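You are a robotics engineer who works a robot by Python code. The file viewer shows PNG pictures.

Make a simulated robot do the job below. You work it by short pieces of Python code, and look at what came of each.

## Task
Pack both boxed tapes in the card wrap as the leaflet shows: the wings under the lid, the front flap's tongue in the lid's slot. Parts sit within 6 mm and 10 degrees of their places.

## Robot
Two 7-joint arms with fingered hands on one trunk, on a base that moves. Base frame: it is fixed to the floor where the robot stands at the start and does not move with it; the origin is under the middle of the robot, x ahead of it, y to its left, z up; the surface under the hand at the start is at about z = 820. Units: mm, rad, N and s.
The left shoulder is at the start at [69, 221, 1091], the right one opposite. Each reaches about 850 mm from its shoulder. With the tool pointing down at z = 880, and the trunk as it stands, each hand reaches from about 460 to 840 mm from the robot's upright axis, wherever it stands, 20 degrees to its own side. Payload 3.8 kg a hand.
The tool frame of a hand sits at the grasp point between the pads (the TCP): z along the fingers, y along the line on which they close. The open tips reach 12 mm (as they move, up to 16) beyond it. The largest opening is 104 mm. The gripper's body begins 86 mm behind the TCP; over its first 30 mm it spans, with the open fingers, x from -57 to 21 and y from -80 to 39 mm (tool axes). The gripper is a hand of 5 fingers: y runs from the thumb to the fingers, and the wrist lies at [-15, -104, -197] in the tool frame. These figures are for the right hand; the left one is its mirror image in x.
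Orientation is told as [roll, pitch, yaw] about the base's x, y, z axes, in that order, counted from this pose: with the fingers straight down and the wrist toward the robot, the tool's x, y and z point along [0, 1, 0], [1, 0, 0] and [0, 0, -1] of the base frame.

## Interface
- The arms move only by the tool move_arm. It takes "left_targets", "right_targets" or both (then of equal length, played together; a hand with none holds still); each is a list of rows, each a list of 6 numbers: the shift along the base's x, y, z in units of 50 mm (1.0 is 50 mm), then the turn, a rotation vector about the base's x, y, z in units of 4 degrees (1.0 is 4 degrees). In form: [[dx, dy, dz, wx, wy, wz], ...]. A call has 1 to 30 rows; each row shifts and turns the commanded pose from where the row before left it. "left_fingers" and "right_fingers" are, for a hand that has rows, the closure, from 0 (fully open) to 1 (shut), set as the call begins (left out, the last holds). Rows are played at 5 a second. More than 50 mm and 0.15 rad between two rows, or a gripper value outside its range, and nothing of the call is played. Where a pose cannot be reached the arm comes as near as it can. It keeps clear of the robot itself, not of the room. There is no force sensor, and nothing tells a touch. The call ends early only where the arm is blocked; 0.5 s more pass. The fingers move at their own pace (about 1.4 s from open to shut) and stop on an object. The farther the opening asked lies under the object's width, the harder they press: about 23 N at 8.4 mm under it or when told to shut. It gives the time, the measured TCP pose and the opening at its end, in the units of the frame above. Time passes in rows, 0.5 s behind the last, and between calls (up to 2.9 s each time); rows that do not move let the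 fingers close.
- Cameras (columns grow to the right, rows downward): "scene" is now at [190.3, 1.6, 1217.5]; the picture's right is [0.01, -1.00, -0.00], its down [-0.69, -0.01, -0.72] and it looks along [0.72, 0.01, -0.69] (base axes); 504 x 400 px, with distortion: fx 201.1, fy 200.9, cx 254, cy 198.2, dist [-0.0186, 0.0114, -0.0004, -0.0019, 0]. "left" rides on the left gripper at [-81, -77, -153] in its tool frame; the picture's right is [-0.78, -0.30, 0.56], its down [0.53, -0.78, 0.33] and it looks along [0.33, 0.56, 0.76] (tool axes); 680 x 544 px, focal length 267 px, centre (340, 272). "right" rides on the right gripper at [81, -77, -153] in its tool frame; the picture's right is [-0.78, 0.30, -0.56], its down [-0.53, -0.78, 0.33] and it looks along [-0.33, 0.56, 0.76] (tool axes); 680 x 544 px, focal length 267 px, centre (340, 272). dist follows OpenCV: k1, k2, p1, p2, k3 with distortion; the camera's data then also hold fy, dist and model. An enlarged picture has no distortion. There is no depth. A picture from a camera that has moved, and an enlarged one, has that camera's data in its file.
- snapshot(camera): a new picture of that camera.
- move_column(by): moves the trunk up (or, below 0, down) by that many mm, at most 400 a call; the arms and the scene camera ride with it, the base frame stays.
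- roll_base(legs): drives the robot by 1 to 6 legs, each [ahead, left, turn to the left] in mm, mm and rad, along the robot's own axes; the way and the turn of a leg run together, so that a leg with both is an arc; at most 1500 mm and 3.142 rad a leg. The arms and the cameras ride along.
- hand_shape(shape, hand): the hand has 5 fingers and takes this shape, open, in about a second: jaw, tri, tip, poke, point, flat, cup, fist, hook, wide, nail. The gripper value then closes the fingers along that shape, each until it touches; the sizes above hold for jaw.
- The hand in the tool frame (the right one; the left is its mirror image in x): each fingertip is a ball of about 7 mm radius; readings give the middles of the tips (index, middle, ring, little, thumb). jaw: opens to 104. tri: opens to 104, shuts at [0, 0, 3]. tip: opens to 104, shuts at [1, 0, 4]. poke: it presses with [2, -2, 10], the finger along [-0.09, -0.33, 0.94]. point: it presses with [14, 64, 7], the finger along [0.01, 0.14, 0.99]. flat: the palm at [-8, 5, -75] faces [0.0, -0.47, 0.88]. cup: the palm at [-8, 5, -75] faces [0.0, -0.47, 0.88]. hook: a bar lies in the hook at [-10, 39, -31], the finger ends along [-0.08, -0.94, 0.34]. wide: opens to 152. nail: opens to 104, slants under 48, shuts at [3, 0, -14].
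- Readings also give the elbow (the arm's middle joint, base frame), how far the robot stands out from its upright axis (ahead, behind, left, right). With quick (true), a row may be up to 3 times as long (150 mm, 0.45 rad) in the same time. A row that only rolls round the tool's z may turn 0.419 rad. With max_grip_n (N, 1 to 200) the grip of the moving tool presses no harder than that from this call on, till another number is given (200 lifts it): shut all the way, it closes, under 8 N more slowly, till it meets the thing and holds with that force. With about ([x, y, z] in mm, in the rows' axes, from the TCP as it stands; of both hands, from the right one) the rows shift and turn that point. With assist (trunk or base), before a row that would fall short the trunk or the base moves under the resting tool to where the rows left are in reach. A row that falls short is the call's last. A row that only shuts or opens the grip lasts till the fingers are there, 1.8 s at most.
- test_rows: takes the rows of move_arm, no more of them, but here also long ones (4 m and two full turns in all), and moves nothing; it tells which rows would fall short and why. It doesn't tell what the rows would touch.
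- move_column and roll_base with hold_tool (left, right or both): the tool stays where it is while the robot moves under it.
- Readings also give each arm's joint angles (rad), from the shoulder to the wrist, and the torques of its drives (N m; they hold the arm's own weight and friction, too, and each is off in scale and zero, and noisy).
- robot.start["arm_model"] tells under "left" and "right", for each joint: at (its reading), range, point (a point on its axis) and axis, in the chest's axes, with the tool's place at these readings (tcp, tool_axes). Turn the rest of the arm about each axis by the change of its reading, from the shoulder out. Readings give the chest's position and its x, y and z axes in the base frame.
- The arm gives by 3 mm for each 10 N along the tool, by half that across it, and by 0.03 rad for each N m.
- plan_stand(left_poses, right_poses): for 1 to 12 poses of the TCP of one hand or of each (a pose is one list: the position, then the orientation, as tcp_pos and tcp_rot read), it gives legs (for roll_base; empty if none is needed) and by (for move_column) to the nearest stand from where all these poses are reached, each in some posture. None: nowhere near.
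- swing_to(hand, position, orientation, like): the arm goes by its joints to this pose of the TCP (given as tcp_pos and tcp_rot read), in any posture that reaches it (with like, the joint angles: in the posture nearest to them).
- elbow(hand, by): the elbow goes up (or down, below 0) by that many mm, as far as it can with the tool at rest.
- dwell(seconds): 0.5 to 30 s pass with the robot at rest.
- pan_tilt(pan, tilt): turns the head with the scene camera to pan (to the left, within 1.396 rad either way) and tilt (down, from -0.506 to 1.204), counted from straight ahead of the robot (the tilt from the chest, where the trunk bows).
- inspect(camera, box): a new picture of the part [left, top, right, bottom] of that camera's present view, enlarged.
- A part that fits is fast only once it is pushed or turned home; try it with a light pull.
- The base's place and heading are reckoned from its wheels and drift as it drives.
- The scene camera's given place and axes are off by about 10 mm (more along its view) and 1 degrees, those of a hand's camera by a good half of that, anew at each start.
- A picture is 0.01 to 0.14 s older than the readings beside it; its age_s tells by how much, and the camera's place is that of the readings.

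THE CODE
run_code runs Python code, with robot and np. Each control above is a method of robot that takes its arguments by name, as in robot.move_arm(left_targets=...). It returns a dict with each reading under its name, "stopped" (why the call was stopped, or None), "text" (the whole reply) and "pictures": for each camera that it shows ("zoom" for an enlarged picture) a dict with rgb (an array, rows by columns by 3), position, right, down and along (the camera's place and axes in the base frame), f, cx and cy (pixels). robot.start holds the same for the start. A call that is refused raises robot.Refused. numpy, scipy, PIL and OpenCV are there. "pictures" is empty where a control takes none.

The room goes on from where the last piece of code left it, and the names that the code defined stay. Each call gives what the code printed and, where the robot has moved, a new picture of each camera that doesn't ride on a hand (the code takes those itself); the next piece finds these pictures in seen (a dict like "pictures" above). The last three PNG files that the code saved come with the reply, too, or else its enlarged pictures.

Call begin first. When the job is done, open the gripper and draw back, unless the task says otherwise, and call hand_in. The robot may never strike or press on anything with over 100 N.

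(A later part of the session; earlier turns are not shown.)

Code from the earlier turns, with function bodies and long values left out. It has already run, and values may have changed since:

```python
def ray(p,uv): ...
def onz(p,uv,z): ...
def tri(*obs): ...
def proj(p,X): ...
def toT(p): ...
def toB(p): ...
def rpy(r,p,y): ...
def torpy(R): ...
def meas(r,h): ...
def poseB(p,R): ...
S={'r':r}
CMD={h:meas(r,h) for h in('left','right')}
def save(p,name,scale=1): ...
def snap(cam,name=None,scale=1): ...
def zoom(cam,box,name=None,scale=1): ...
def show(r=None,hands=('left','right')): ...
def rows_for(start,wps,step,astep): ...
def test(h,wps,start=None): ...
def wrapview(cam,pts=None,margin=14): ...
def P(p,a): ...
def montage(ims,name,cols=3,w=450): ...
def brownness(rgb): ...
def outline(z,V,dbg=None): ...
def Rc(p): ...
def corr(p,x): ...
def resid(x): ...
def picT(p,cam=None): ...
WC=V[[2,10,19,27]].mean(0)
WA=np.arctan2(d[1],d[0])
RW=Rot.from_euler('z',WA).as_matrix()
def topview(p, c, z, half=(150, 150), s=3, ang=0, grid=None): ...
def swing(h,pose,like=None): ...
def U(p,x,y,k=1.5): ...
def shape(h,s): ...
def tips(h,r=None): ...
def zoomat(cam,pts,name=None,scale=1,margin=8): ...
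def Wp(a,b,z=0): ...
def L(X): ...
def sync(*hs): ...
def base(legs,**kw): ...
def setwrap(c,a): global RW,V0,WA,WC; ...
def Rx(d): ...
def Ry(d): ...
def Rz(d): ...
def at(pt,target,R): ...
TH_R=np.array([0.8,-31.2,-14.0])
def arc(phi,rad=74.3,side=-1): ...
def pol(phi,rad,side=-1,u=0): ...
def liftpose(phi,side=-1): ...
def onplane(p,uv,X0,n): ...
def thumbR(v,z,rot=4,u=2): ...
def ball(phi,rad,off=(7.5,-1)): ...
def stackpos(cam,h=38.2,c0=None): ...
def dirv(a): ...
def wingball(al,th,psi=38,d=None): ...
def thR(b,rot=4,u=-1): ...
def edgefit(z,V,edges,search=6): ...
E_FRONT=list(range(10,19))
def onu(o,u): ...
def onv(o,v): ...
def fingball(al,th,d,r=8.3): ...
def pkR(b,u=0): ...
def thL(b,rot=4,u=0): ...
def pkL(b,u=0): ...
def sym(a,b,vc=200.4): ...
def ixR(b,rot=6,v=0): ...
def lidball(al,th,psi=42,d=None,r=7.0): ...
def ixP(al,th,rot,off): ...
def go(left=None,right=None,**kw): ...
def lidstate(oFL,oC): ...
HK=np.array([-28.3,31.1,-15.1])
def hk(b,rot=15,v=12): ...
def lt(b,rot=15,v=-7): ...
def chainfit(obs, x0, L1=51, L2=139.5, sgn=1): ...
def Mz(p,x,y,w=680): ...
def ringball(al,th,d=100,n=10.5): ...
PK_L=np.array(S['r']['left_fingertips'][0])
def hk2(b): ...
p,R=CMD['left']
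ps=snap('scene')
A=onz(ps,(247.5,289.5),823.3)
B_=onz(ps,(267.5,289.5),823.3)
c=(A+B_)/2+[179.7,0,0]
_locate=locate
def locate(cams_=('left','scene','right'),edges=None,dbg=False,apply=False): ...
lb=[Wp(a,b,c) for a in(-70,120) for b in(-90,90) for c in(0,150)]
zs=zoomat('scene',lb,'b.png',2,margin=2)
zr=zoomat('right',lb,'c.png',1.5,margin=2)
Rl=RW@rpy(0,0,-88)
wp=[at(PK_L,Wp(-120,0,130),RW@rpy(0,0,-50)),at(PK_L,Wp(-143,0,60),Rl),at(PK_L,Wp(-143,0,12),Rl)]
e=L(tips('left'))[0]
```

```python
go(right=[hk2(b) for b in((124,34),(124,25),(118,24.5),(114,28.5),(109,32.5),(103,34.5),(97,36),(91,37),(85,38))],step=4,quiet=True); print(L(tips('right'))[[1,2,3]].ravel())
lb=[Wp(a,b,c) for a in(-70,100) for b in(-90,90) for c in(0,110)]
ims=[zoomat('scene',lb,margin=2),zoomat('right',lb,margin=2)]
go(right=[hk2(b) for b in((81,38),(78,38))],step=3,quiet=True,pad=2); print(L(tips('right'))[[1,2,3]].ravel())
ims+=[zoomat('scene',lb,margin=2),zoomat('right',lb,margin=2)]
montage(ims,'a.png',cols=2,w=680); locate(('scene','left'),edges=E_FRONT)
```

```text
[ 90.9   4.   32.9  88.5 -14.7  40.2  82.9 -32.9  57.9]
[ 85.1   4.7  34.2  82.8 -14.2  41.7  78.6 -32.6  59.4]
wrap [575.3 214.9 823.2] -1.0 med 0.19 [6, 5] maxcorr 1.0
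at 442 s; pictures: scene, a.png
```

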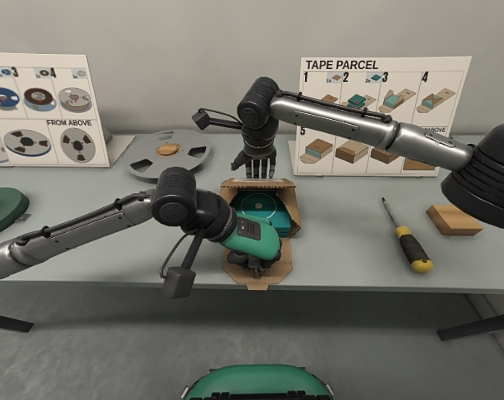

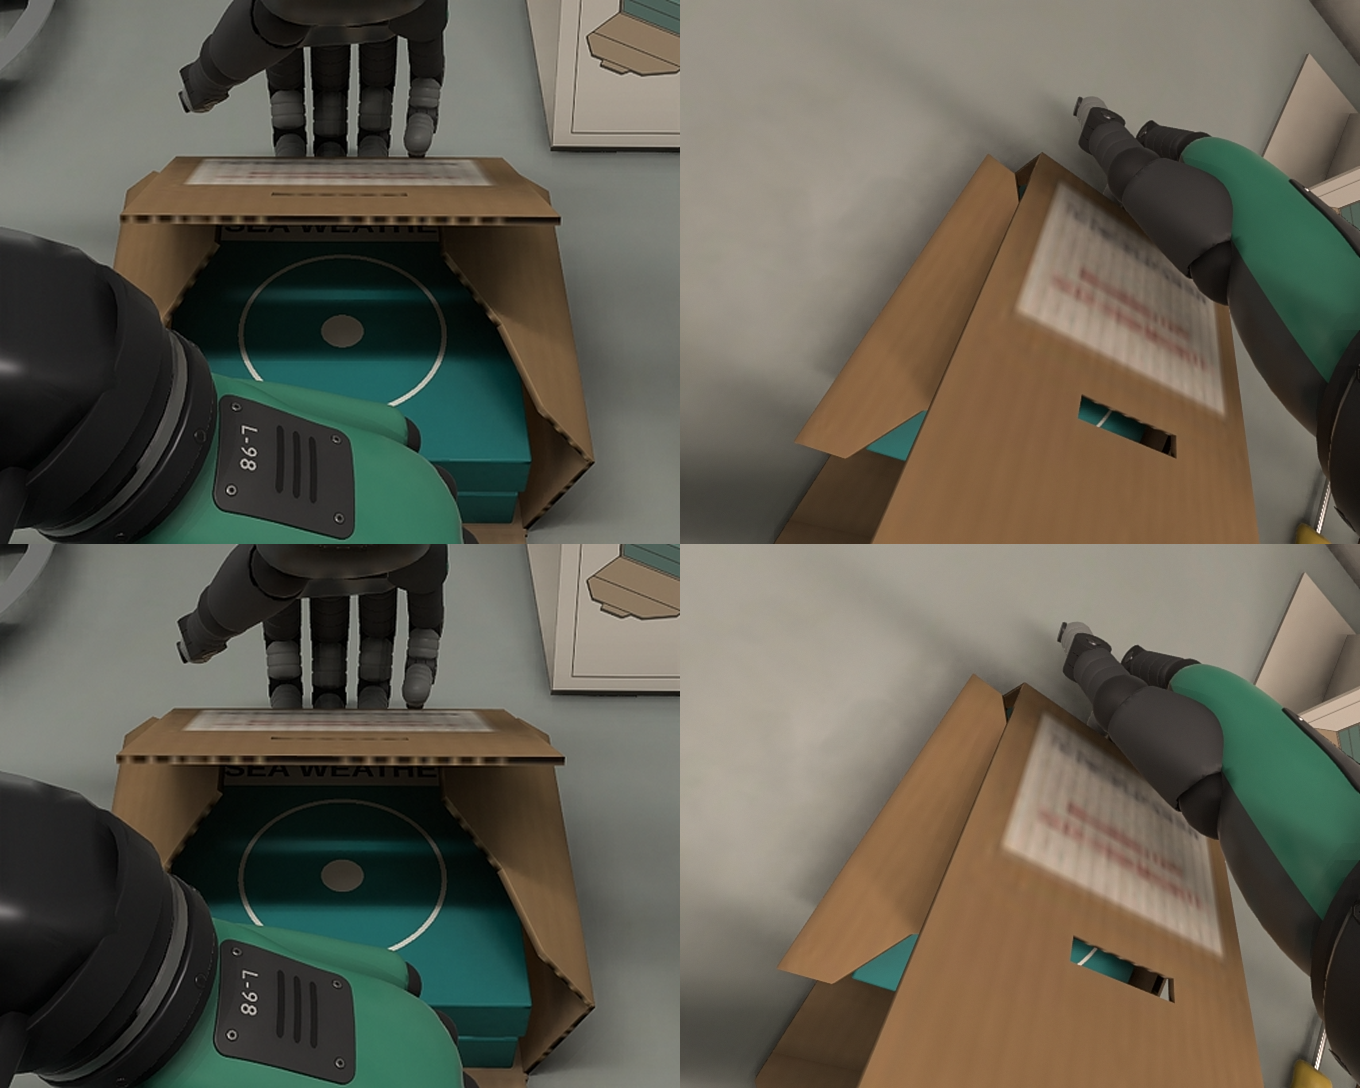

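```python
go(right=[hk2(b) for b in((85,38),(91,37),(97,36),(103,34.5),(109,32.5),(115,29),(125,28))],step=3,quiet=True)
go(right=[hk2((135,60)),hk2((135,190))],step=15,quiet=True)
lb=[Wp(a,b,c) for a in(-70,110) for b in(-90,90) for c in(0,140)]
zs=zoomat('scene',lb,'a.png',2,margin=2); zr=zoomat('right',lb,'b.png',1.5,margin=2)
```

```text
at 450 s; pictures: scene, a.png, b.png
```

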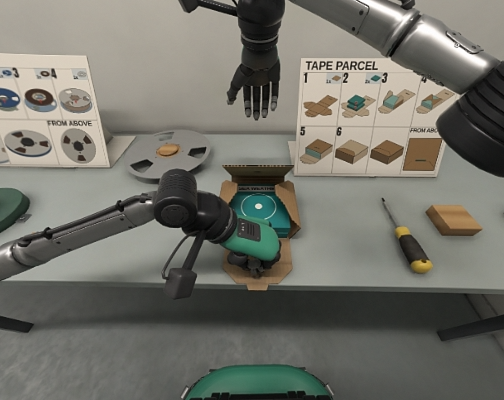

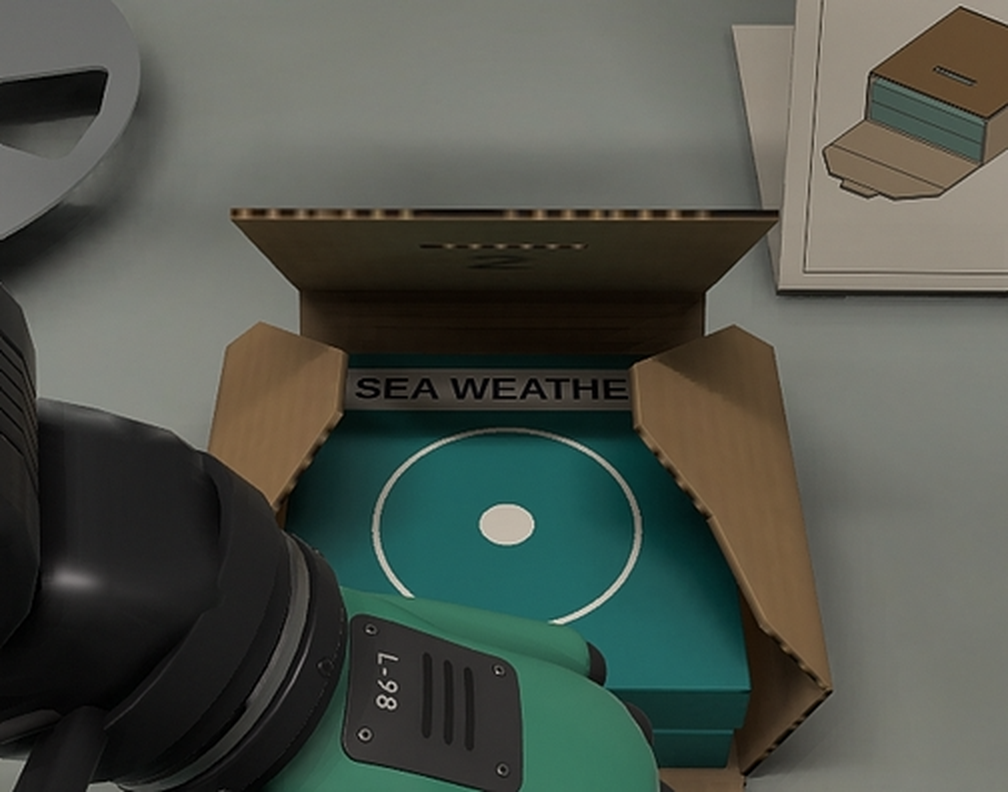

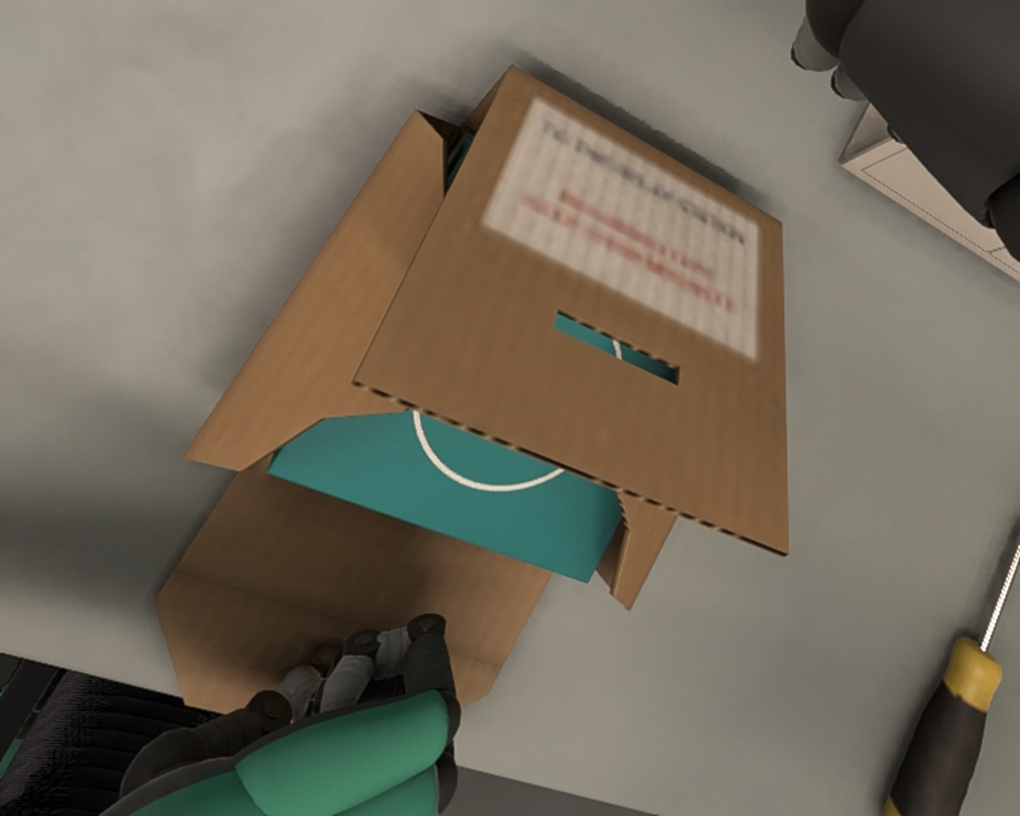

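```python
setwrap([575.5,215.0,823.3],np.radians(-1.0))
al,th=chainfit([('c',70.8,U(zs,300,291,2)),('c',-70.8,U(zs,705,293,2)),('t',70.8,U(zs,232,218,2)),('t',-70.8,U(zs,777,220,2)),('t',70.8,U(zr,353,385)),('t',-70.8,U(zr,789,555))],[55,130])
p,R=CMD['left']; go(left=[(p+[0,0,25],R)],step=8,quiet=True)
go(left=P(Wp(-70,200,130),(0,0,-70)),right=P(Wp(-40,-170,200),(0,0,20)),step=20,astep=0.1)
base([[-125,0,0]])
r=robot.pan_tilt(pan=0,tilt=0.6); S['r']=r
shape('right','nail'); go(right=CMD['right'],rf=0.55,pad=6,quiet=True)
locate(edges=E_FRONT,apply=True,dbg=True)
lb=[Wp(a,b,c) for a in(-195,-120) for b in(-75,75) for c in(-5,5)]
zs=zoomat('scene',lb,'b.png',2,margin=2); zl=zoomat('left',lb,'c.png',1.5,margin=2)
```

```text
al,th [ 52.6 131.2] res [ 0.5  0.1  1.4 -0.6  0.2  0.1  2.3 -0.5  2.  -0.2 -1.8  0.8]
left p [509.6 416.5 954.8] rpy [ -0.1   0.2 -70. ] w 0.2 poke err [0.6 0.4 1.5] rot err [ 0.1  0.1 -0. ] q [1.155, 1.304, -0.716, 2.136, 1.859, -1.285, -0.464]
right p [ 532.3   46.6 1024.1] rpy [-0.1 -0.3 19.9] w 40.2 hook err [-0.2  0.9  0.8] rot err [-0.  -0.3 -0.1] q [1.754, 1.216, -1.101, 2.292, 1.426, -1.431, 0.74]
base [-41.9 210.6] 0.74 None [524.0, 365.0, 572.0, 557.0]
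right nail 93.7 [[1.3, 57.9, 2.0], [-8.7, -3.2, -45.6], [-25.6, -6.6, -53.3], [-36.9, -8.1, -57.6], [6.9, -54.0, 3.2]]
wrap [573.7 215.2 823.1] -1.08 med 0.25 [6, 6, 6] maxcorr 1.6
at 461 s; pictures: scene, a.png, b.png, c.png
```

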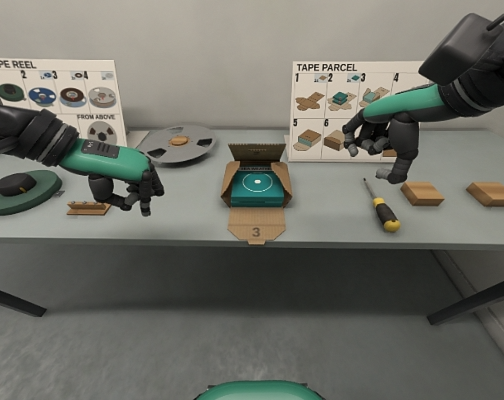

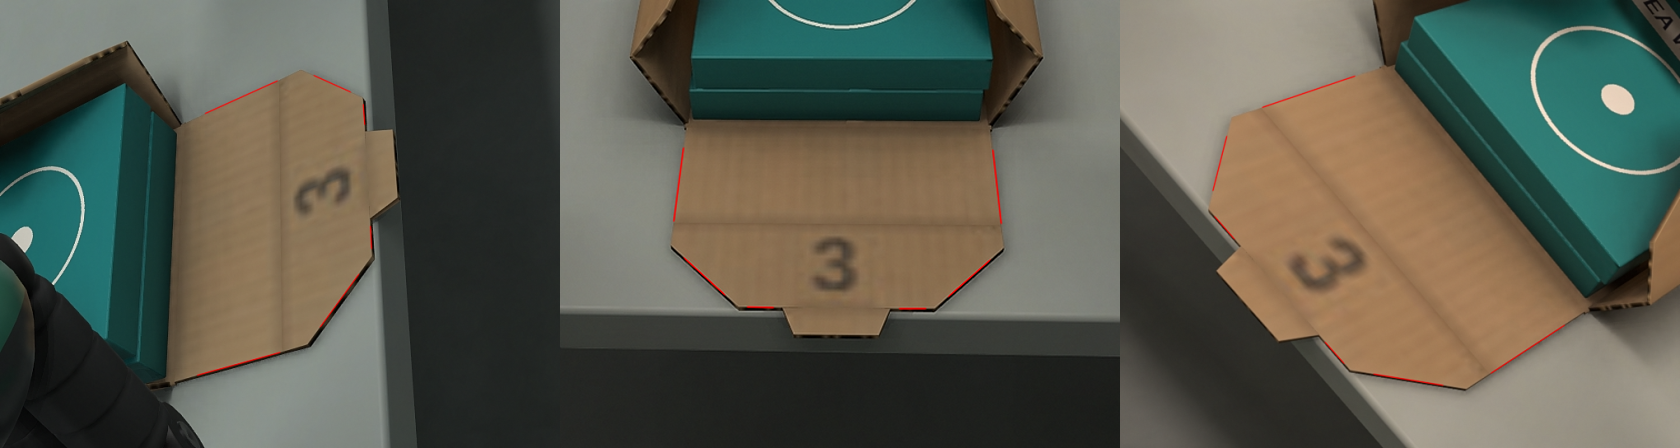

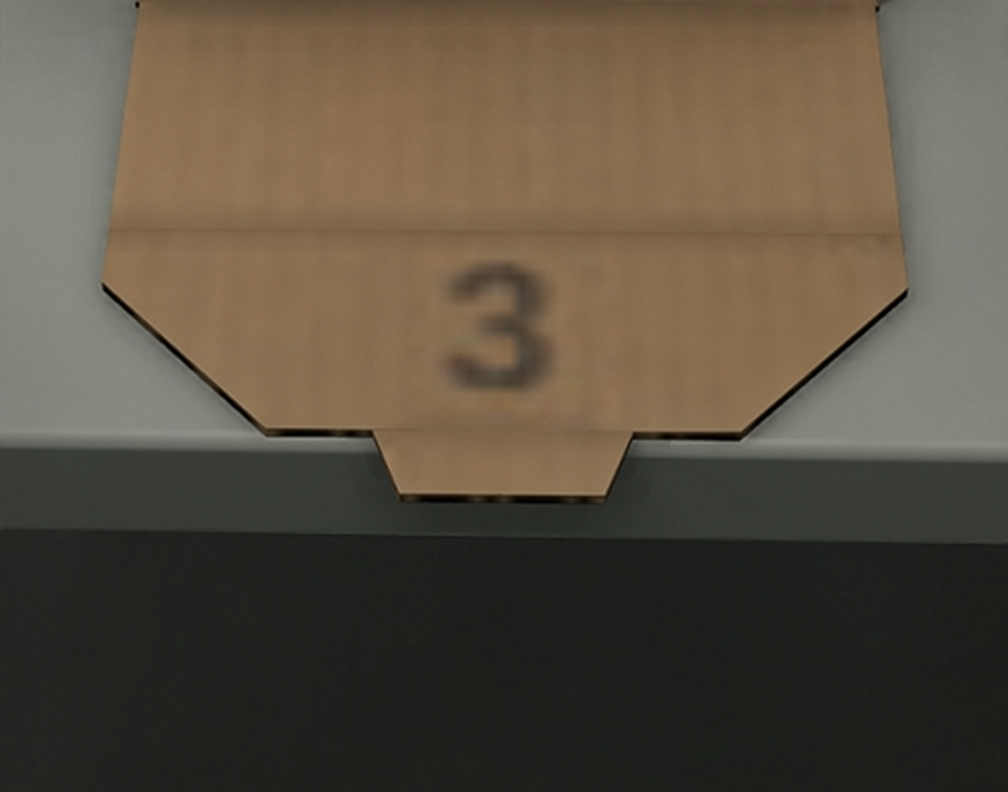

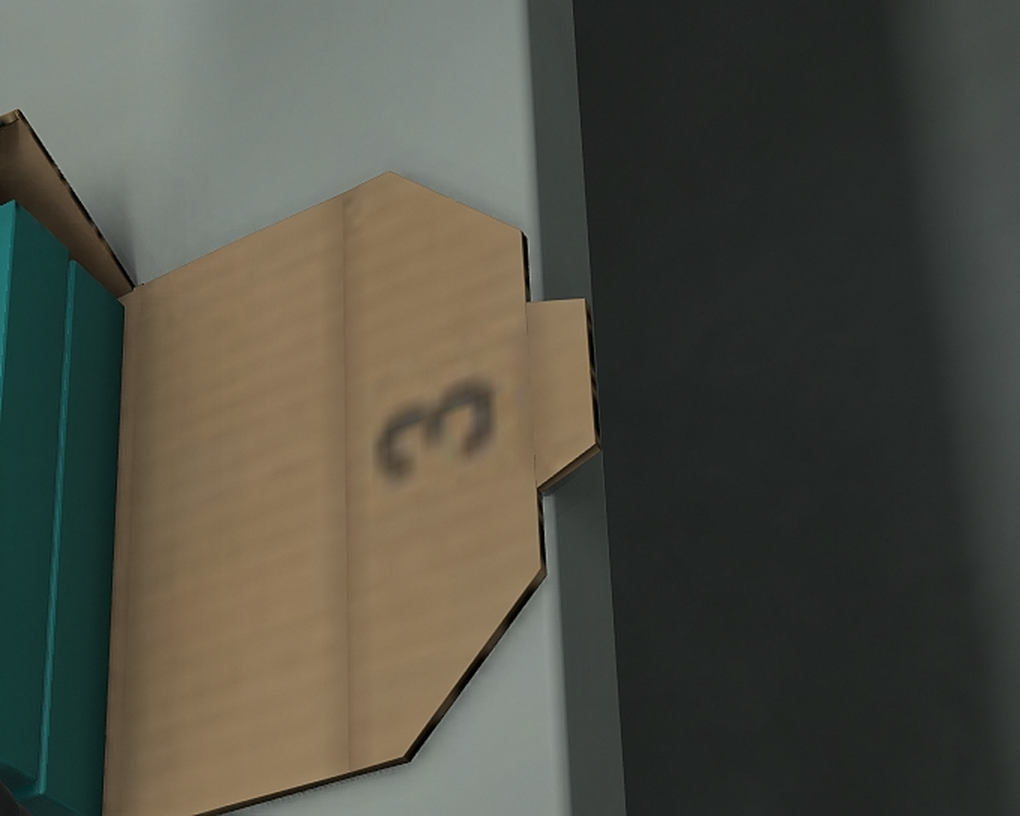

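```python
a=snap('scene','s.png',2); b=snap('left','l.png',1.5); c=snap('right','r.png',1.5)
show()
```

```text
left p [382.7 414.9 953.5] rpy [ -0.1   0.2 -70. ] w 0.2 poke err [ 2.9 -1.  -1.5] rot err [0.1 0.1 0. ] q [1.155, 1.304, -0.716, 2.138, 1.859, -1.285, -0.464]
right p [ 406.4   43.3 1024.1] rpy [-0.1 -0.3 20. ] w 46.6 nail err [ 2.9  0.3 -1. ] rot err [-0.   0.1 -0. ] q [1.754, 1.22, -1.1, 2.29, 1.429, -1.431, 0.737]
at 461 s; pictures: s.png, l.png, r.png
```

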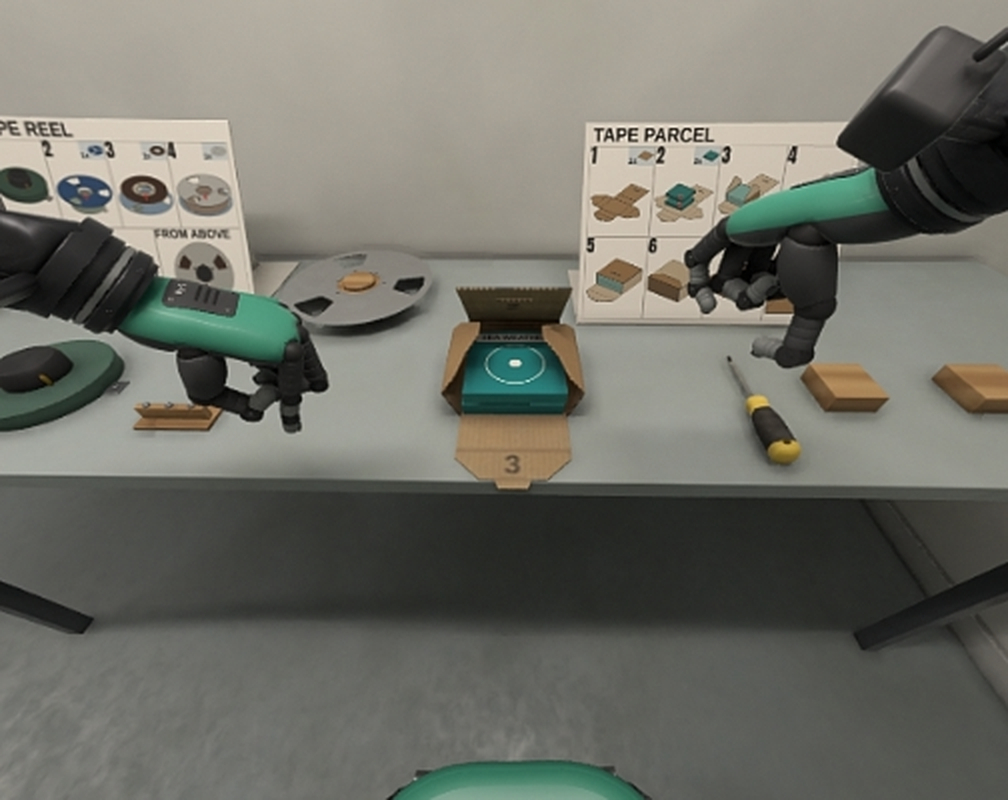

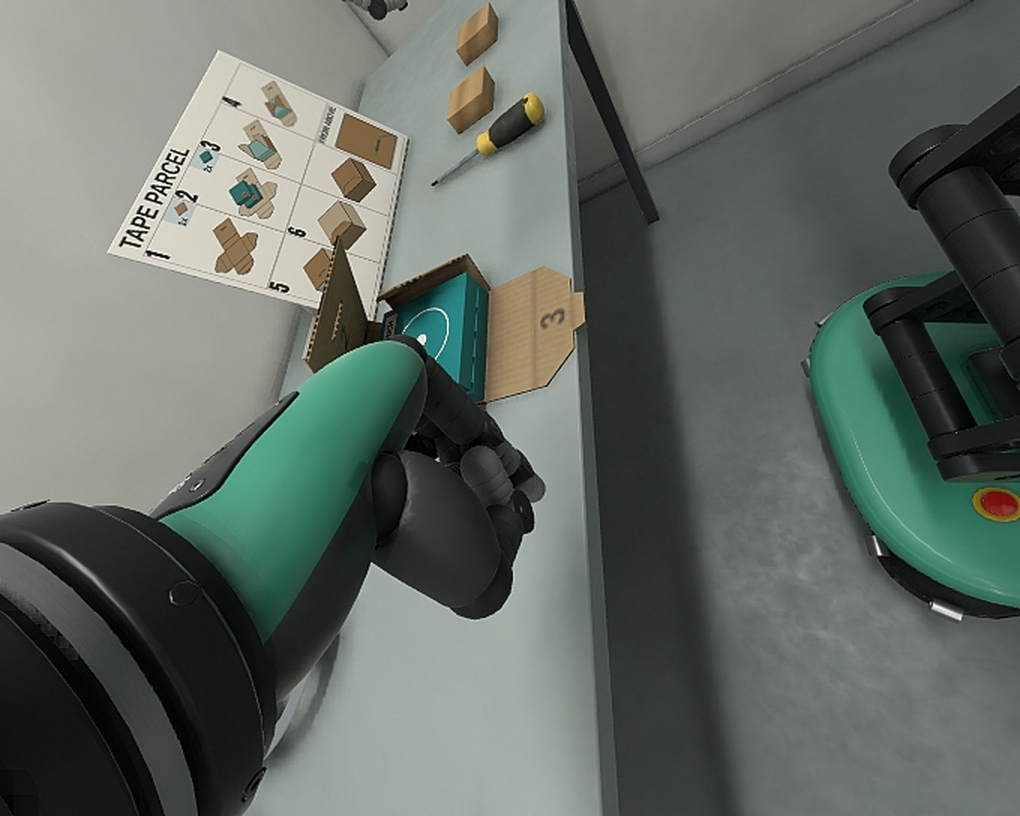

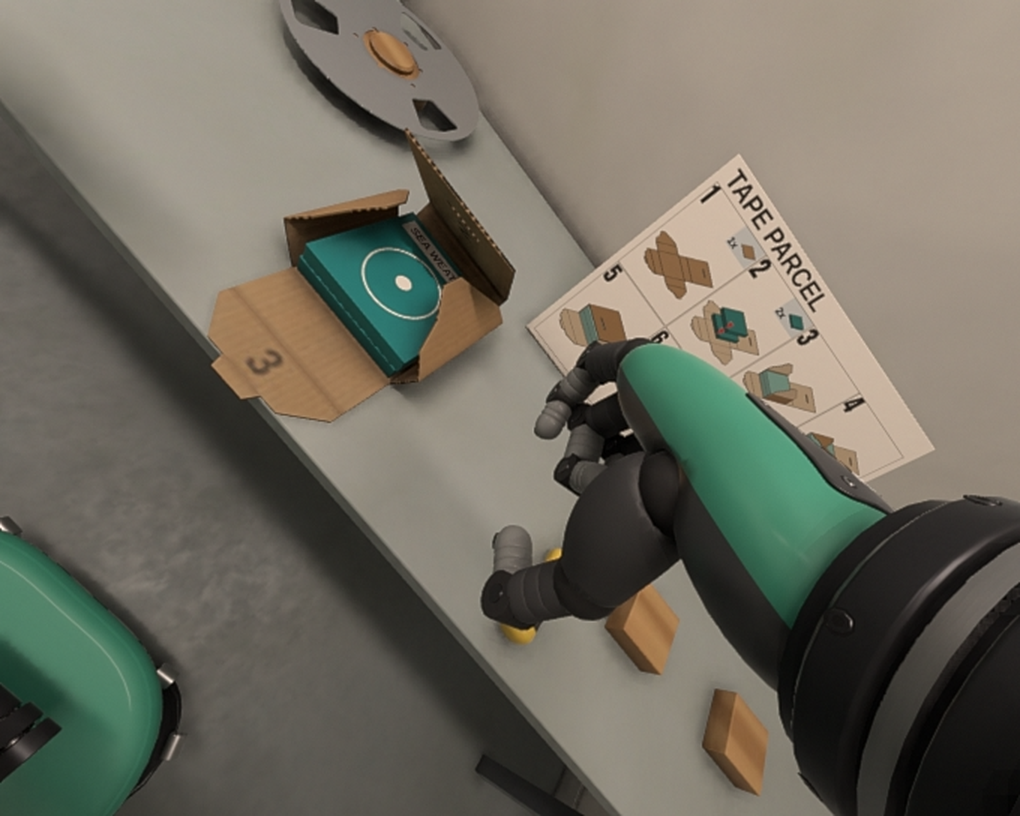

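```python
z=zoom('left',[165,60,285,180],'z1.png',1)
z=zoomat('right',[Wp(-185,-40,0),Wp(-185,40,0),Wp(-120,70,0),Wp(-120,-70,0)],'z2.png',1)
```

```text
at 461 s; pictures: z1.png, z2.png
```

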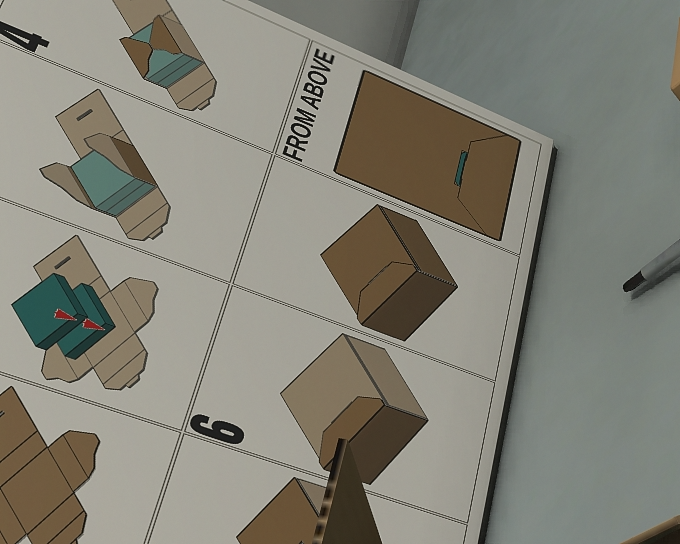

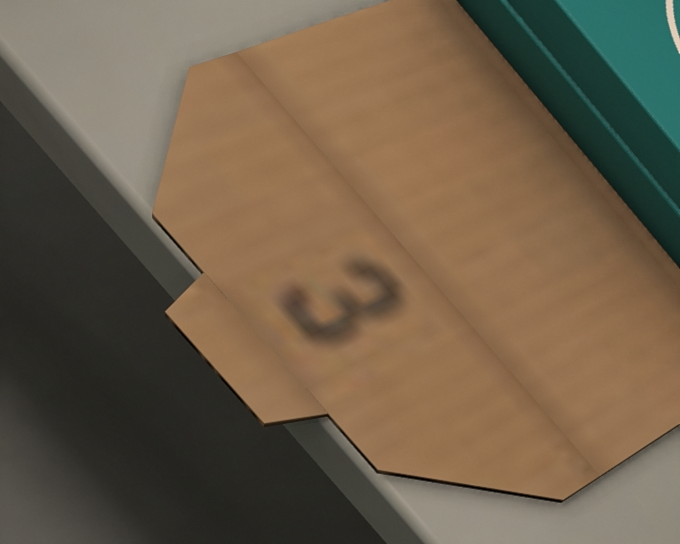

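```python
print(S['r']['left_fingertips'],S['r']['right_fingertips'])
c,a=locate(('left','scene','right'),edges=E_FRONT,dbg=True)
print(WC,np.degrees(WA))
RP=RW@Rx(-20)@rpy(0,0,-85)
print(test('left',[at(PK_L,Wp(-145,50,60),RP),at(PK_L,Wp(-145,50,4),RP)]))
RTg=RW@Ry(-18)@rpy(0,0,0)
print(RTg[:,1],RTg[:,2])
print(test('right',[at(TH_R,Wp(-200,-8,80),RTg),at(TH_R,Wp(-195,-8,-10),RTg),at(TH_R,Wp(-160,-8,14),RTg)]))
RTg=RW@Rz(25)@Ry(-18)@rpy(0,0,0)
print(test('right',[at(TH_R,Wp(-200,-8,80),RTg),at(TH_R,Wp(-195,-8,-10),RTg),at(TH_R,Wp(-160,-8,14),RTg)]))
```

```text
[[-3.0, -1.1, 2.2], [8.6, -4.2, -46.8], [24.8, -6.7, -54.6], [37.6, -8.4, -62.2], [-6.0, -3.1, -40.9]] [[1.4, 30.3, -13.5], [-8.6, -3.7, -46.2], [-24.9, -7.3, -55.1], [-35.3, -8.9, -62.4], [1.4, -31.8, -13.6]]
wrap [573.7 215.3 823.1] -1.07 med 0.22 [6, 6, 6] maxcorr 1.6
[573.7 215.2 823.1] -1.0837620263208836
every row is in reach
left fingertips at the last pose, as now bent (base frame): [[579.0, 531.0, 827.0], [595.0, 548.0, 872.0], [612.0, 550.0, 878.0], [625.0, 552.0, 883.0], [580.0, 548.0, 867.0]]
[ 1.  -0.   0.3] [ 0.3 -0.  -1. ]
every row is in reach
right fingertips at the last pose, as now bent (base frame): [[607.0, 465.0, 855.0], [563.0, 466.0, 876.0], [554.0, 452.0, 883.0], [548.0, 443.0, 889.0], [551.0, 480.0, 836.0]]
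every row is in reach
right fingertips at the last pose, as now bent (base frame): [[608.0, 490.0, 855.0], [568.0, 473.0, 876.0], [565.0, 456.0, 883.0], [564.0, 445.0, 889.0], [551.0, 480.0, 836.0]]
at 461 s; pictures: scene, a.png
```

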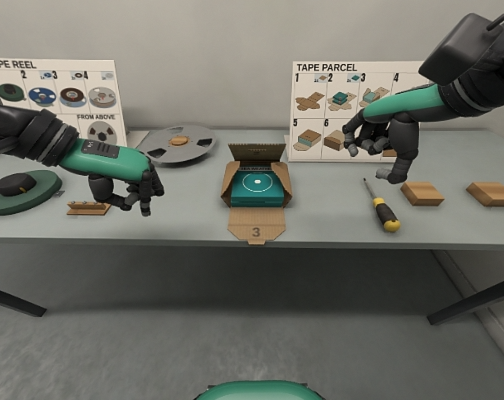

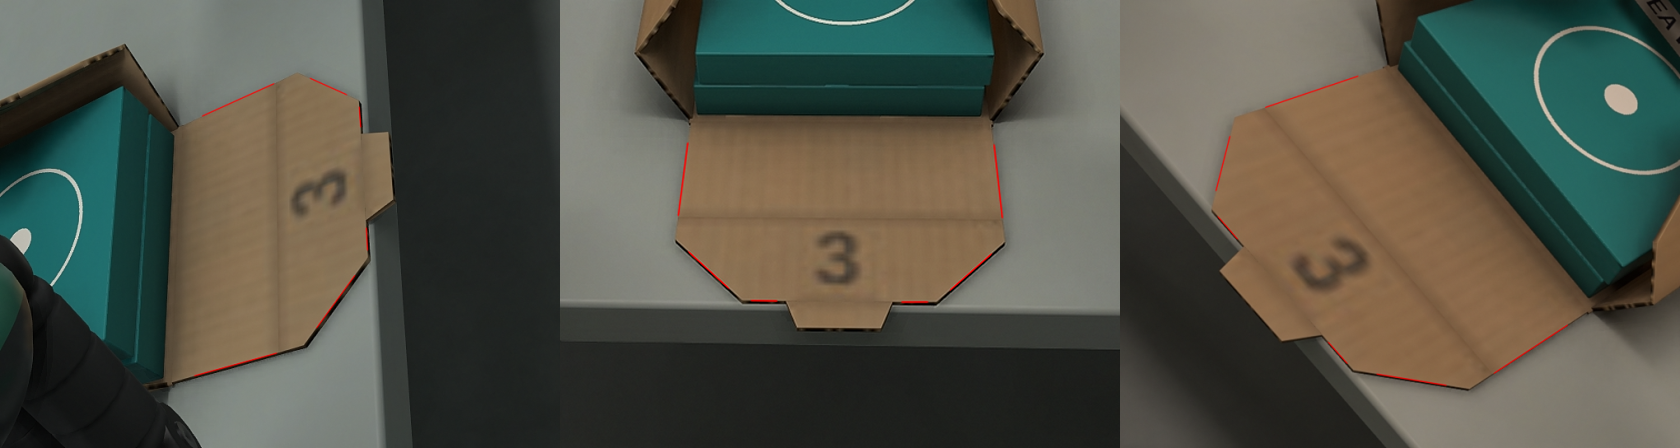

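```python
sync()
RP=RW@Rx(-22)@rpy(0,0,-85)
RTg=RW@Ry(-18)@rpy(0,0,0)
go(left=[at(PK_L,Wp(-150,100,90),RP),at(PK_L,Wp(-149,46,25),RP)],right=[at(TH_R,Wp(-205,-90,120),RTg),at(TH_R,Wp(-200,-8,35),RTg)])
print(L(tips('left')[0]),L(tips('right')[[0,4]]))
a=snap('scene','s.png',2); b=snap('left','l.png',1.5); c=snap('right','r.png',1.5)
```

```text
left p [421.1 332.6 921.2] rpy [ -1.9 -18.2 -82.7] w 0.2 poke err [-6.6 67.7 69.9] rot err [3.7 0.3 3. ] q [1.033, 1.033, -0.737, 1.925, 1.979, -1.154, -0.805]
right p [402.9 101.3 968.1] rpy [ -0.7 -12.    6.1] w 46.2 nail err [  -4.8 -108.3  113.7] rot err [-0.9  6.   7. ] q [1.649, 1.044, -1.262, 2.51, 0.855, -1.545, 1.307]
SHORT left [-6.6 67.7 69.9] time_s: 462.3
left_tcp_pos: [584.9, 596.5, 921.2]
left_tcp_rot: [-0.034, -0.318, -1.688]
left_gripper_width: 0.2
left_shape: poke
left_fingertips: [[-3.0, -1.1, 2.2], [8.6, -4.2, -46.8], [24.8, -6.7, -54.6], [37.6, -8.4, -62.2], [-6.0, -3.1, -40.9]]
left_joint angles: [1.033, 1.033, -0.737, 1.925, 1
Traceback (most recent call last):
  File "code104", line 4, in <module>
    go(left=[at(PK_L,Wp(-150,100,90),RP),at(PK_L,Wp(-149,46,25),RP)],right=[at(TH_R,Wp(-205,-90,120),RTg),at(TH_R,Wp(-200,-8,35),RTg)])
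    ~~^^^^^^^^^^^^^^^^^^^^^^^^^^^^^^^^^^^^^^^^^^^^^^^^^^^^^^^^^^^^^^^^^^^^^^^^^^^^^^^^^^^^^^^^^^^^^^^^^^^^^^^^^^^^^^^^^^^^^^^^^^^^^^^^^
  File "code84", line 7, in go
    print('SHORT',h,meas(r,h)[0]-CMD[h][0],r['text'][:300]); sync(h); raise RuntimeError('fell short')
                                                                      ^^^^^^^^^^^^^^^^^^^^^^^^^^^^^^^^
RuntimeError: fell short
at 462 s; pictures: scene
```

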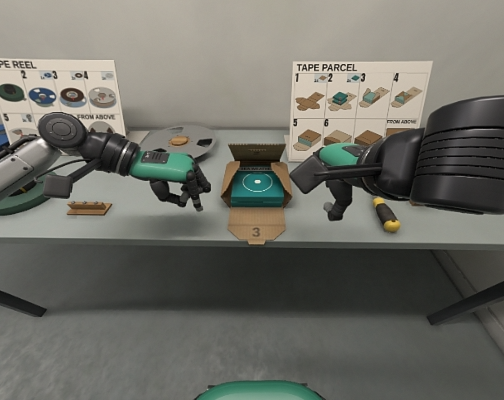

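```python
print(S['r']['text'])
sync()
print(robot.start['arm_model']['right'] if isinstance(robot.start['arm_model']['right'],str) else [ (j['range']) for j in robot.start['arm_model']['right']['joints']] if 'joints' in robot.start['arm_model']['right'] else robot.start['arm_model']['right'])
```

```text
time_s: 462.3
left_tcp_pos: [584.9, 596.5, 921.2]
left_tcp_rot: [-0.034, -0.318, -1.688]
left_gripper_width: 0.2
left_shape: poke
left_fingertips: [[-3.0, -1.1, 2.2], [8.6, -4.2, -46.8], [24.8, -6.7, -54.6], [37.6, -8.4, -62.2], [-6.0, -3.1, -40.9]]
left_joint angles: [1.033, 1.033, -0.737, 1.925, 1.979, -1.154, -0.805]
left_joint torques: [10.21, 4.44, 8.42, 2.06, 0.74, 0.83, -0.16]
left_elbow: [410.7, 992.0, 996.2]
right_tcp_pos: [511.3, 376.5, 968.1]
right_tcp_rot: [-0.012, -0.209, -0.138]
right_gripper_width: 46.2
right_shape: nail
right_fingertips: [[1.4, 30.3, -13.5], [-8.6, -3.7, -46.2], [-24.9, -7.3, -55.1], [-35.3, -8.9, -62.4], [1.4, -31.8, -13.6]]
right_joint angles: [1.649, 1.044, -1.262, 2.51, 0.855, -1.545, 1.307]
right_joint torques: [9.69, 0.87, 5.59, -0.29, -0.63, 0.5, -0.23]
right_elbow: [229.0, 87.9, 1080.5]
right hand out of reach, approached as far as the arm can: row 5 (row 5: joint 4 at its end (1 is at the shoulder); short by 18.0 mm and 0.07 rad)
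left joints allow a turn about the tool's z of: [2.443, -3.316]
right joints allow a turn about the tool's z of: [1.571, -4.189]
trunk travel left (down, up): [-177.0, 280.0]
robot x, y, heading: [106.6, 589.9, -0.231]
stands out: [529.0, 365.0, 541.0, 518.0]
chest position: [134.2, 584.7, 1101.6]
chest axes: [[0.9523, -0.2275, -0.2034], [0.2323, 0.9726, -0.0001], [0.1978, -0.0471, 0.9791]]
head pan, tilt: [0.0, 0.6]
{'at': [1.68651, 0.60755, -1.02294, 1.80956, -2.13175, 1.75859, -2.16142], 'range': [[-1.15192, 2.96706], [-0.40143, 2.56563], [-2.56563, 2.56563], [0.03491, 2.51327], [-2.86234, 2.86234], [-2.00713, 2.00713], [-3.00197, 3.00197]], 'point': [[39.7, -152.2, 0.2], [39.7, -221.2, 0.2], [111.1, -271.2, 8.5], [290.3, -367.2, 44.9], [339.7, -293.1, 107.8], [388.5, -111.1, 227.2], [430.0, -111.1, 191.0]], 'axis': [[0.0, -1.0, -0.0001], [0.1158, 0.0001, -0.9933], [0.8155, -0.5709, 0.095], [-0.3942, -0.4277, 0.8134], [0.2189, 0.8159, 0.5351], [-0.546, 0.5569, -0.6258], [0.7535, 0.0001, -0.6574]], 'slides': [False, False, False, False, False, False, False], 'tcp': [531.4, -96.1, 55.7], 'tool_axes': [[0.0, 1.0, 0.0001], [0.9785, 0.0, 0.2062], [0.2062, 0.0001, -0.9785]]}
at 462 s; pictures: none, as the robot has not moved
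```

```python
RTg=RW@Rz(10)@Ry(-18)@rpy(0,0,0)
w=[at(TH_R,Wp(-195,-40,70),RTg),at(TH_R,Wp(-198,-8,35),RTg)]
print(test('right',w+[at(TH_R,Wp(-190,-8,-12),RTg)]))
go(right=w)
go(left=[at(PK_L,Wp(-149,46,25),RP)])
print(L(tips('left')[0]),L(tips('right')[[0,4]]))
a=snap('scene','s.png',2); b=snap('left','l.png',1.5); c=snap('right','r.png',1.5)
```

```text
every row is in reach
right fingertips at the last pose, as now bent (base frame): [[578.0, 483.0, 829.0], [534.0, 477.0, 850.0], [527.0, 462.0, 856.0], [523.0, 451.0, 863.0], [520.0, 489.0, 810.0]]
right p [407.7 216.9 854.9] rpy [  0.1 -18.    8.3] w 46.2 nail err [-1.7  1.4  0.5] rot err [ 0.1  0.  -0.6] q [1.45, 0.618, -1.597, 2.323, 0.272, -1.581, 1.55]
left p [425.2 266.6 853. ] rpy [ -2.2 -22.1 -85.9] w 0.2 poke err [-2.5  1.8  1.7] rot err [-0.2  0.1 -0.3] q [0.97, 0.853, -0.859, 1.84, 1.887, -1.03, -0.908]
[-152.6   48.5   27.5] [[-140.5    2.6   53.3]
 [-198.8   -7.    34.2]]
at 466 s; pictures: scene, s.png, l.png, r.png
```

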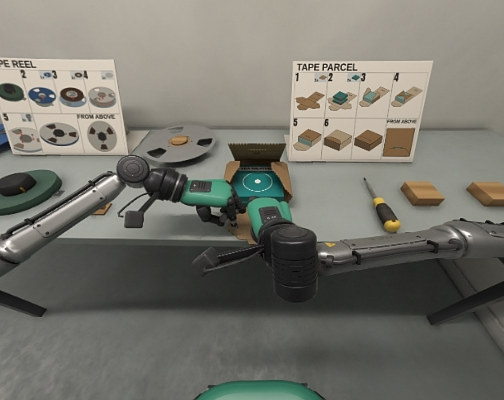

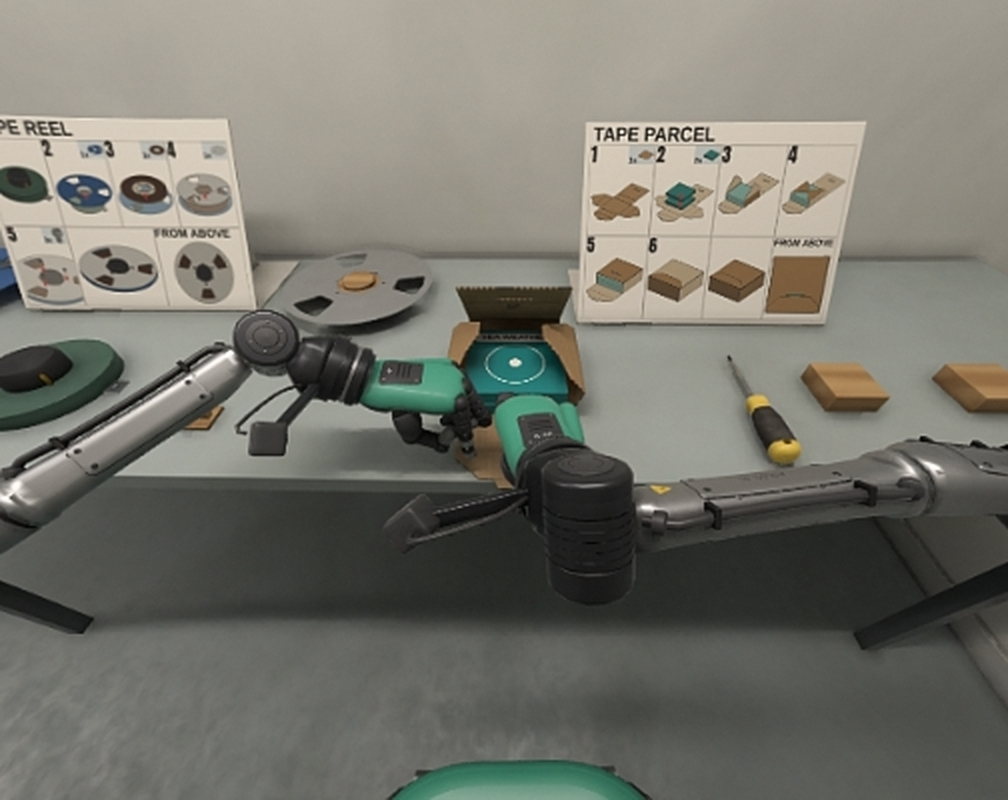

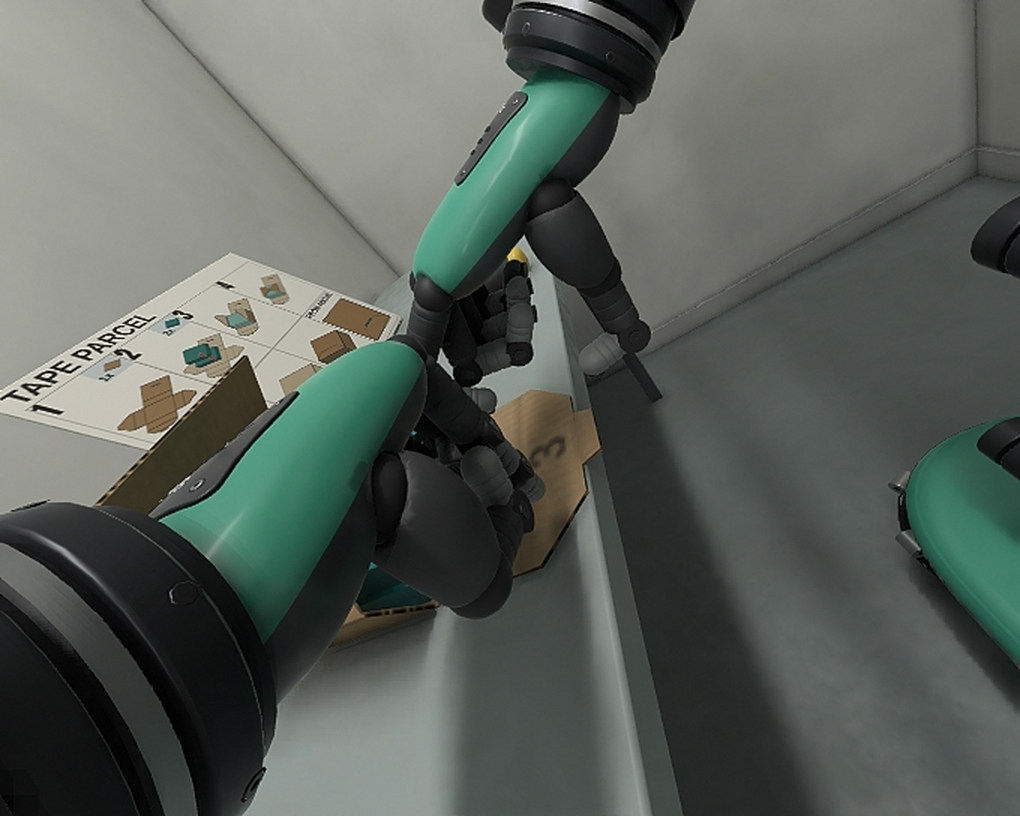

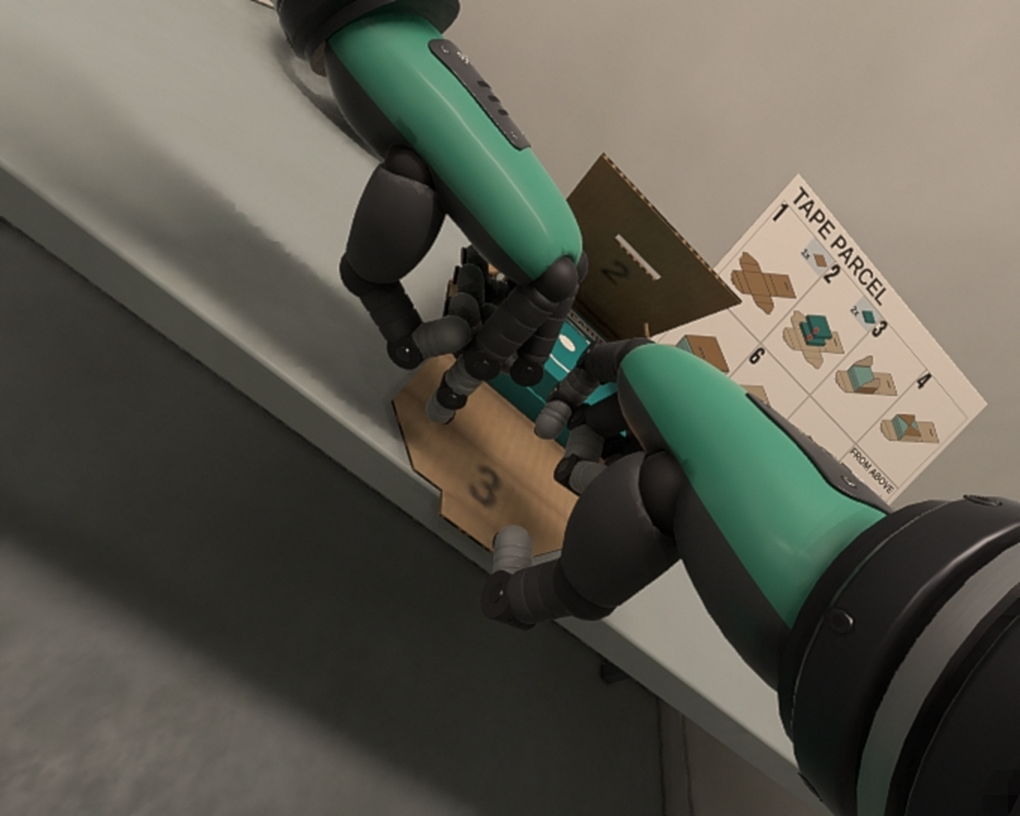

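```python
def rel(h,*ds,base_=None):
    p,R=base_ or CMD[h]; out=[]
    for d in ds:
        p=p+RW@np.array(d,float); out.append((p,R))
    return out
def tipL(h,i): return L(tips(h)[i])
sync()
t=tipL('left',0)
go(left=rel('left',np.array([-149,46,12])-t),step=10)
sync('left'); t=tipL('left',0); print(t)
go(left=rel('left',np.array([-149,46,3.5])-t),step=4)
print(tipL('left',0))
t=tipL('right',4)
go(right=rel('right',np.array([-195,-6,10])-t,[1,0,-18]),step=10)
print(L(tips('right')[[0,4]]))
ZT=[Wp(-215,-30,-20),Wp(-215,30,30),Wp(-140,30,-10),Wp(-140,-30,30)]
z1=zoomat('left',ZT); z2=zoomat('right',ZT); montage([z1,z2],'m.png',cols=2,w=680)
```

```text
left p [429.6 264.  838.2] rpy [ -2.2 -22.1 -85.9] w 0.2 poke err [ 0.9 -0.   0.7] rot err [0. 0. 0.] q [0.953, 0.833, -0.869, 1.808, 1.874, -1.023, -0.939]
[-148.1   46.    12.7]
left p [428.8 265.8 831.1] rpy [ -2.1 -22.1 -86. ] w 0.2 poke err [0.1 1.7 2.1] rot err [ 0.  -0.1 -0. ] q [0.935, 0.833, -0.867, 1.805, 1.874, -1.012, -0.958]
[-148.2   47.6    5.4]
right p [414.5 218.3 812.3] rpy [  0.1 -18.    8.3] w 46.2 nail err [0.5 1.7 0.1] rot err [-0.1 -0.  -0. ] q [1.391, 0.611, -1.67, 2.25, 0.164, -1.508, 1.587]
[[-135.1    5.4   11.4]
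 [-193.4   -4.2   -7.7]]
at 469 s; pictures: scene, m.png
```

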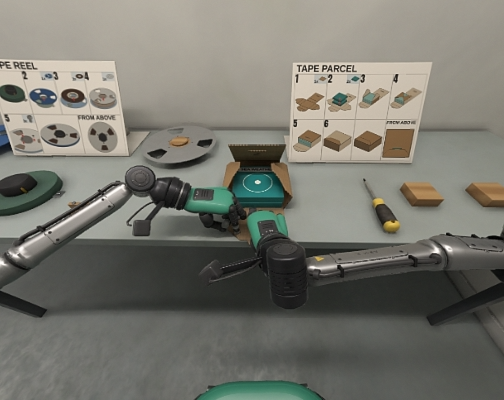

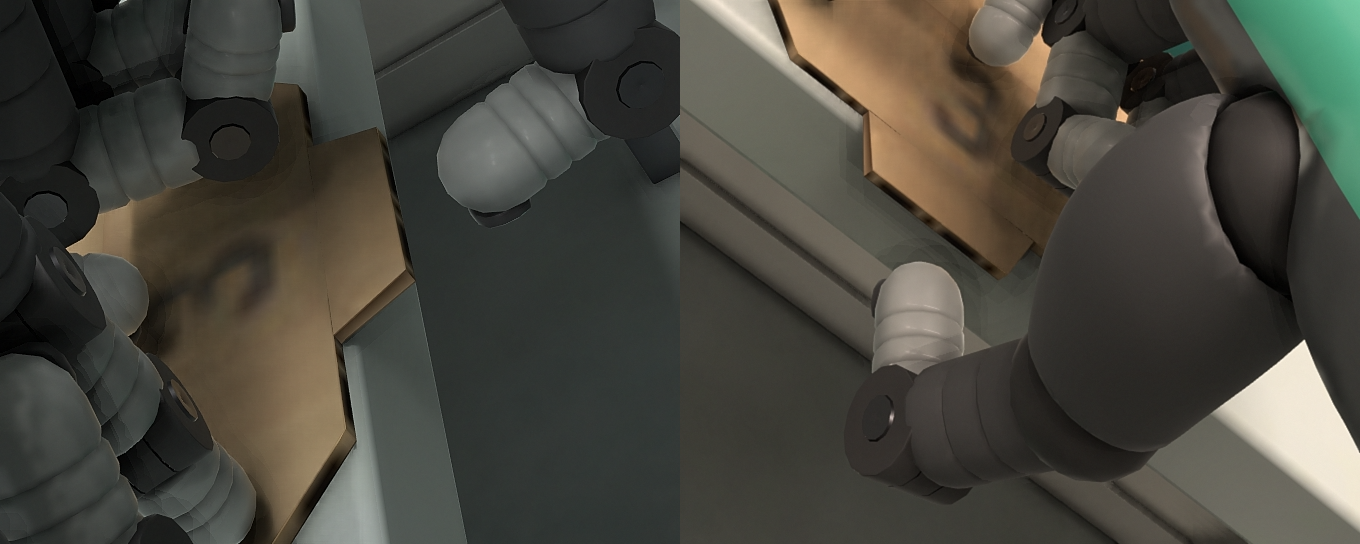

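```python
go(left=rel('left',[0,0,-1.5]),quiet=True)
def path(h,i,pts,v=None):
    # waypoints so that tip i follows local points, from the present measured place
    t=tipL(h,i); p,R=CMD[h]
    return [(p+RW@(np.array([q[0],t[1] if v is None else v,q[1]])-t),R) for q in pts]
off=CMD['right'][0]-tips('right')[4]
def thw(pts,v=-2): return [(Wp(q[0],v,q[1])+off,CMD['right'][1]) for q in pts]
go(right=thw([(-186.5,-8),(-184,-3),(-181.5,3)]),step=3)
print(L(tips('right')[[0,4]]),tipL('left',0))
z1=zoomat('left',ZT); z2=zoomat('right',ZT)
go(right=thw([(-179,6.5),(-175.5,9)]),step=2.5)
print(L(tips('right')[[0,4]]),tipL('left',0))
z3=zoomat('left',ZT); z4=zoomat('right',ZT)
montage([z1,z2,z3,z4],'m.png',cols=2,w=600)
```

```text
right p [425.1 218.2 822.4] rpy [  0.1 -18.    8.4] w 47.4 nail err [-1.4 -0.1 -0.5] rot err [-0.2 -0.   0.1] q [1.403, 0.609, -1.641, 2.229, 0.197, -1.492, 1.559]
[[-124.6    5.5   21.5]
 [-183.2   -5.2    2.6]] [-148.1   44.4    6. ]
right p [432.1 219.1 826.9] rpy [  0.1 -18.    8.5] w 46.0 nail err [-0.4  0.9 -2. ] rot err [-0.2 -0.   0.2] q [1.435, 0.609, -1.639, 2.22, 0.229, -1.482, 1.557]
[[-117.6    6.6   26. ]
 [-175.6   -3.1    7.9]] [-147.1   44.4    4. ]
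at 473 s; pictures: scene, m.png
```

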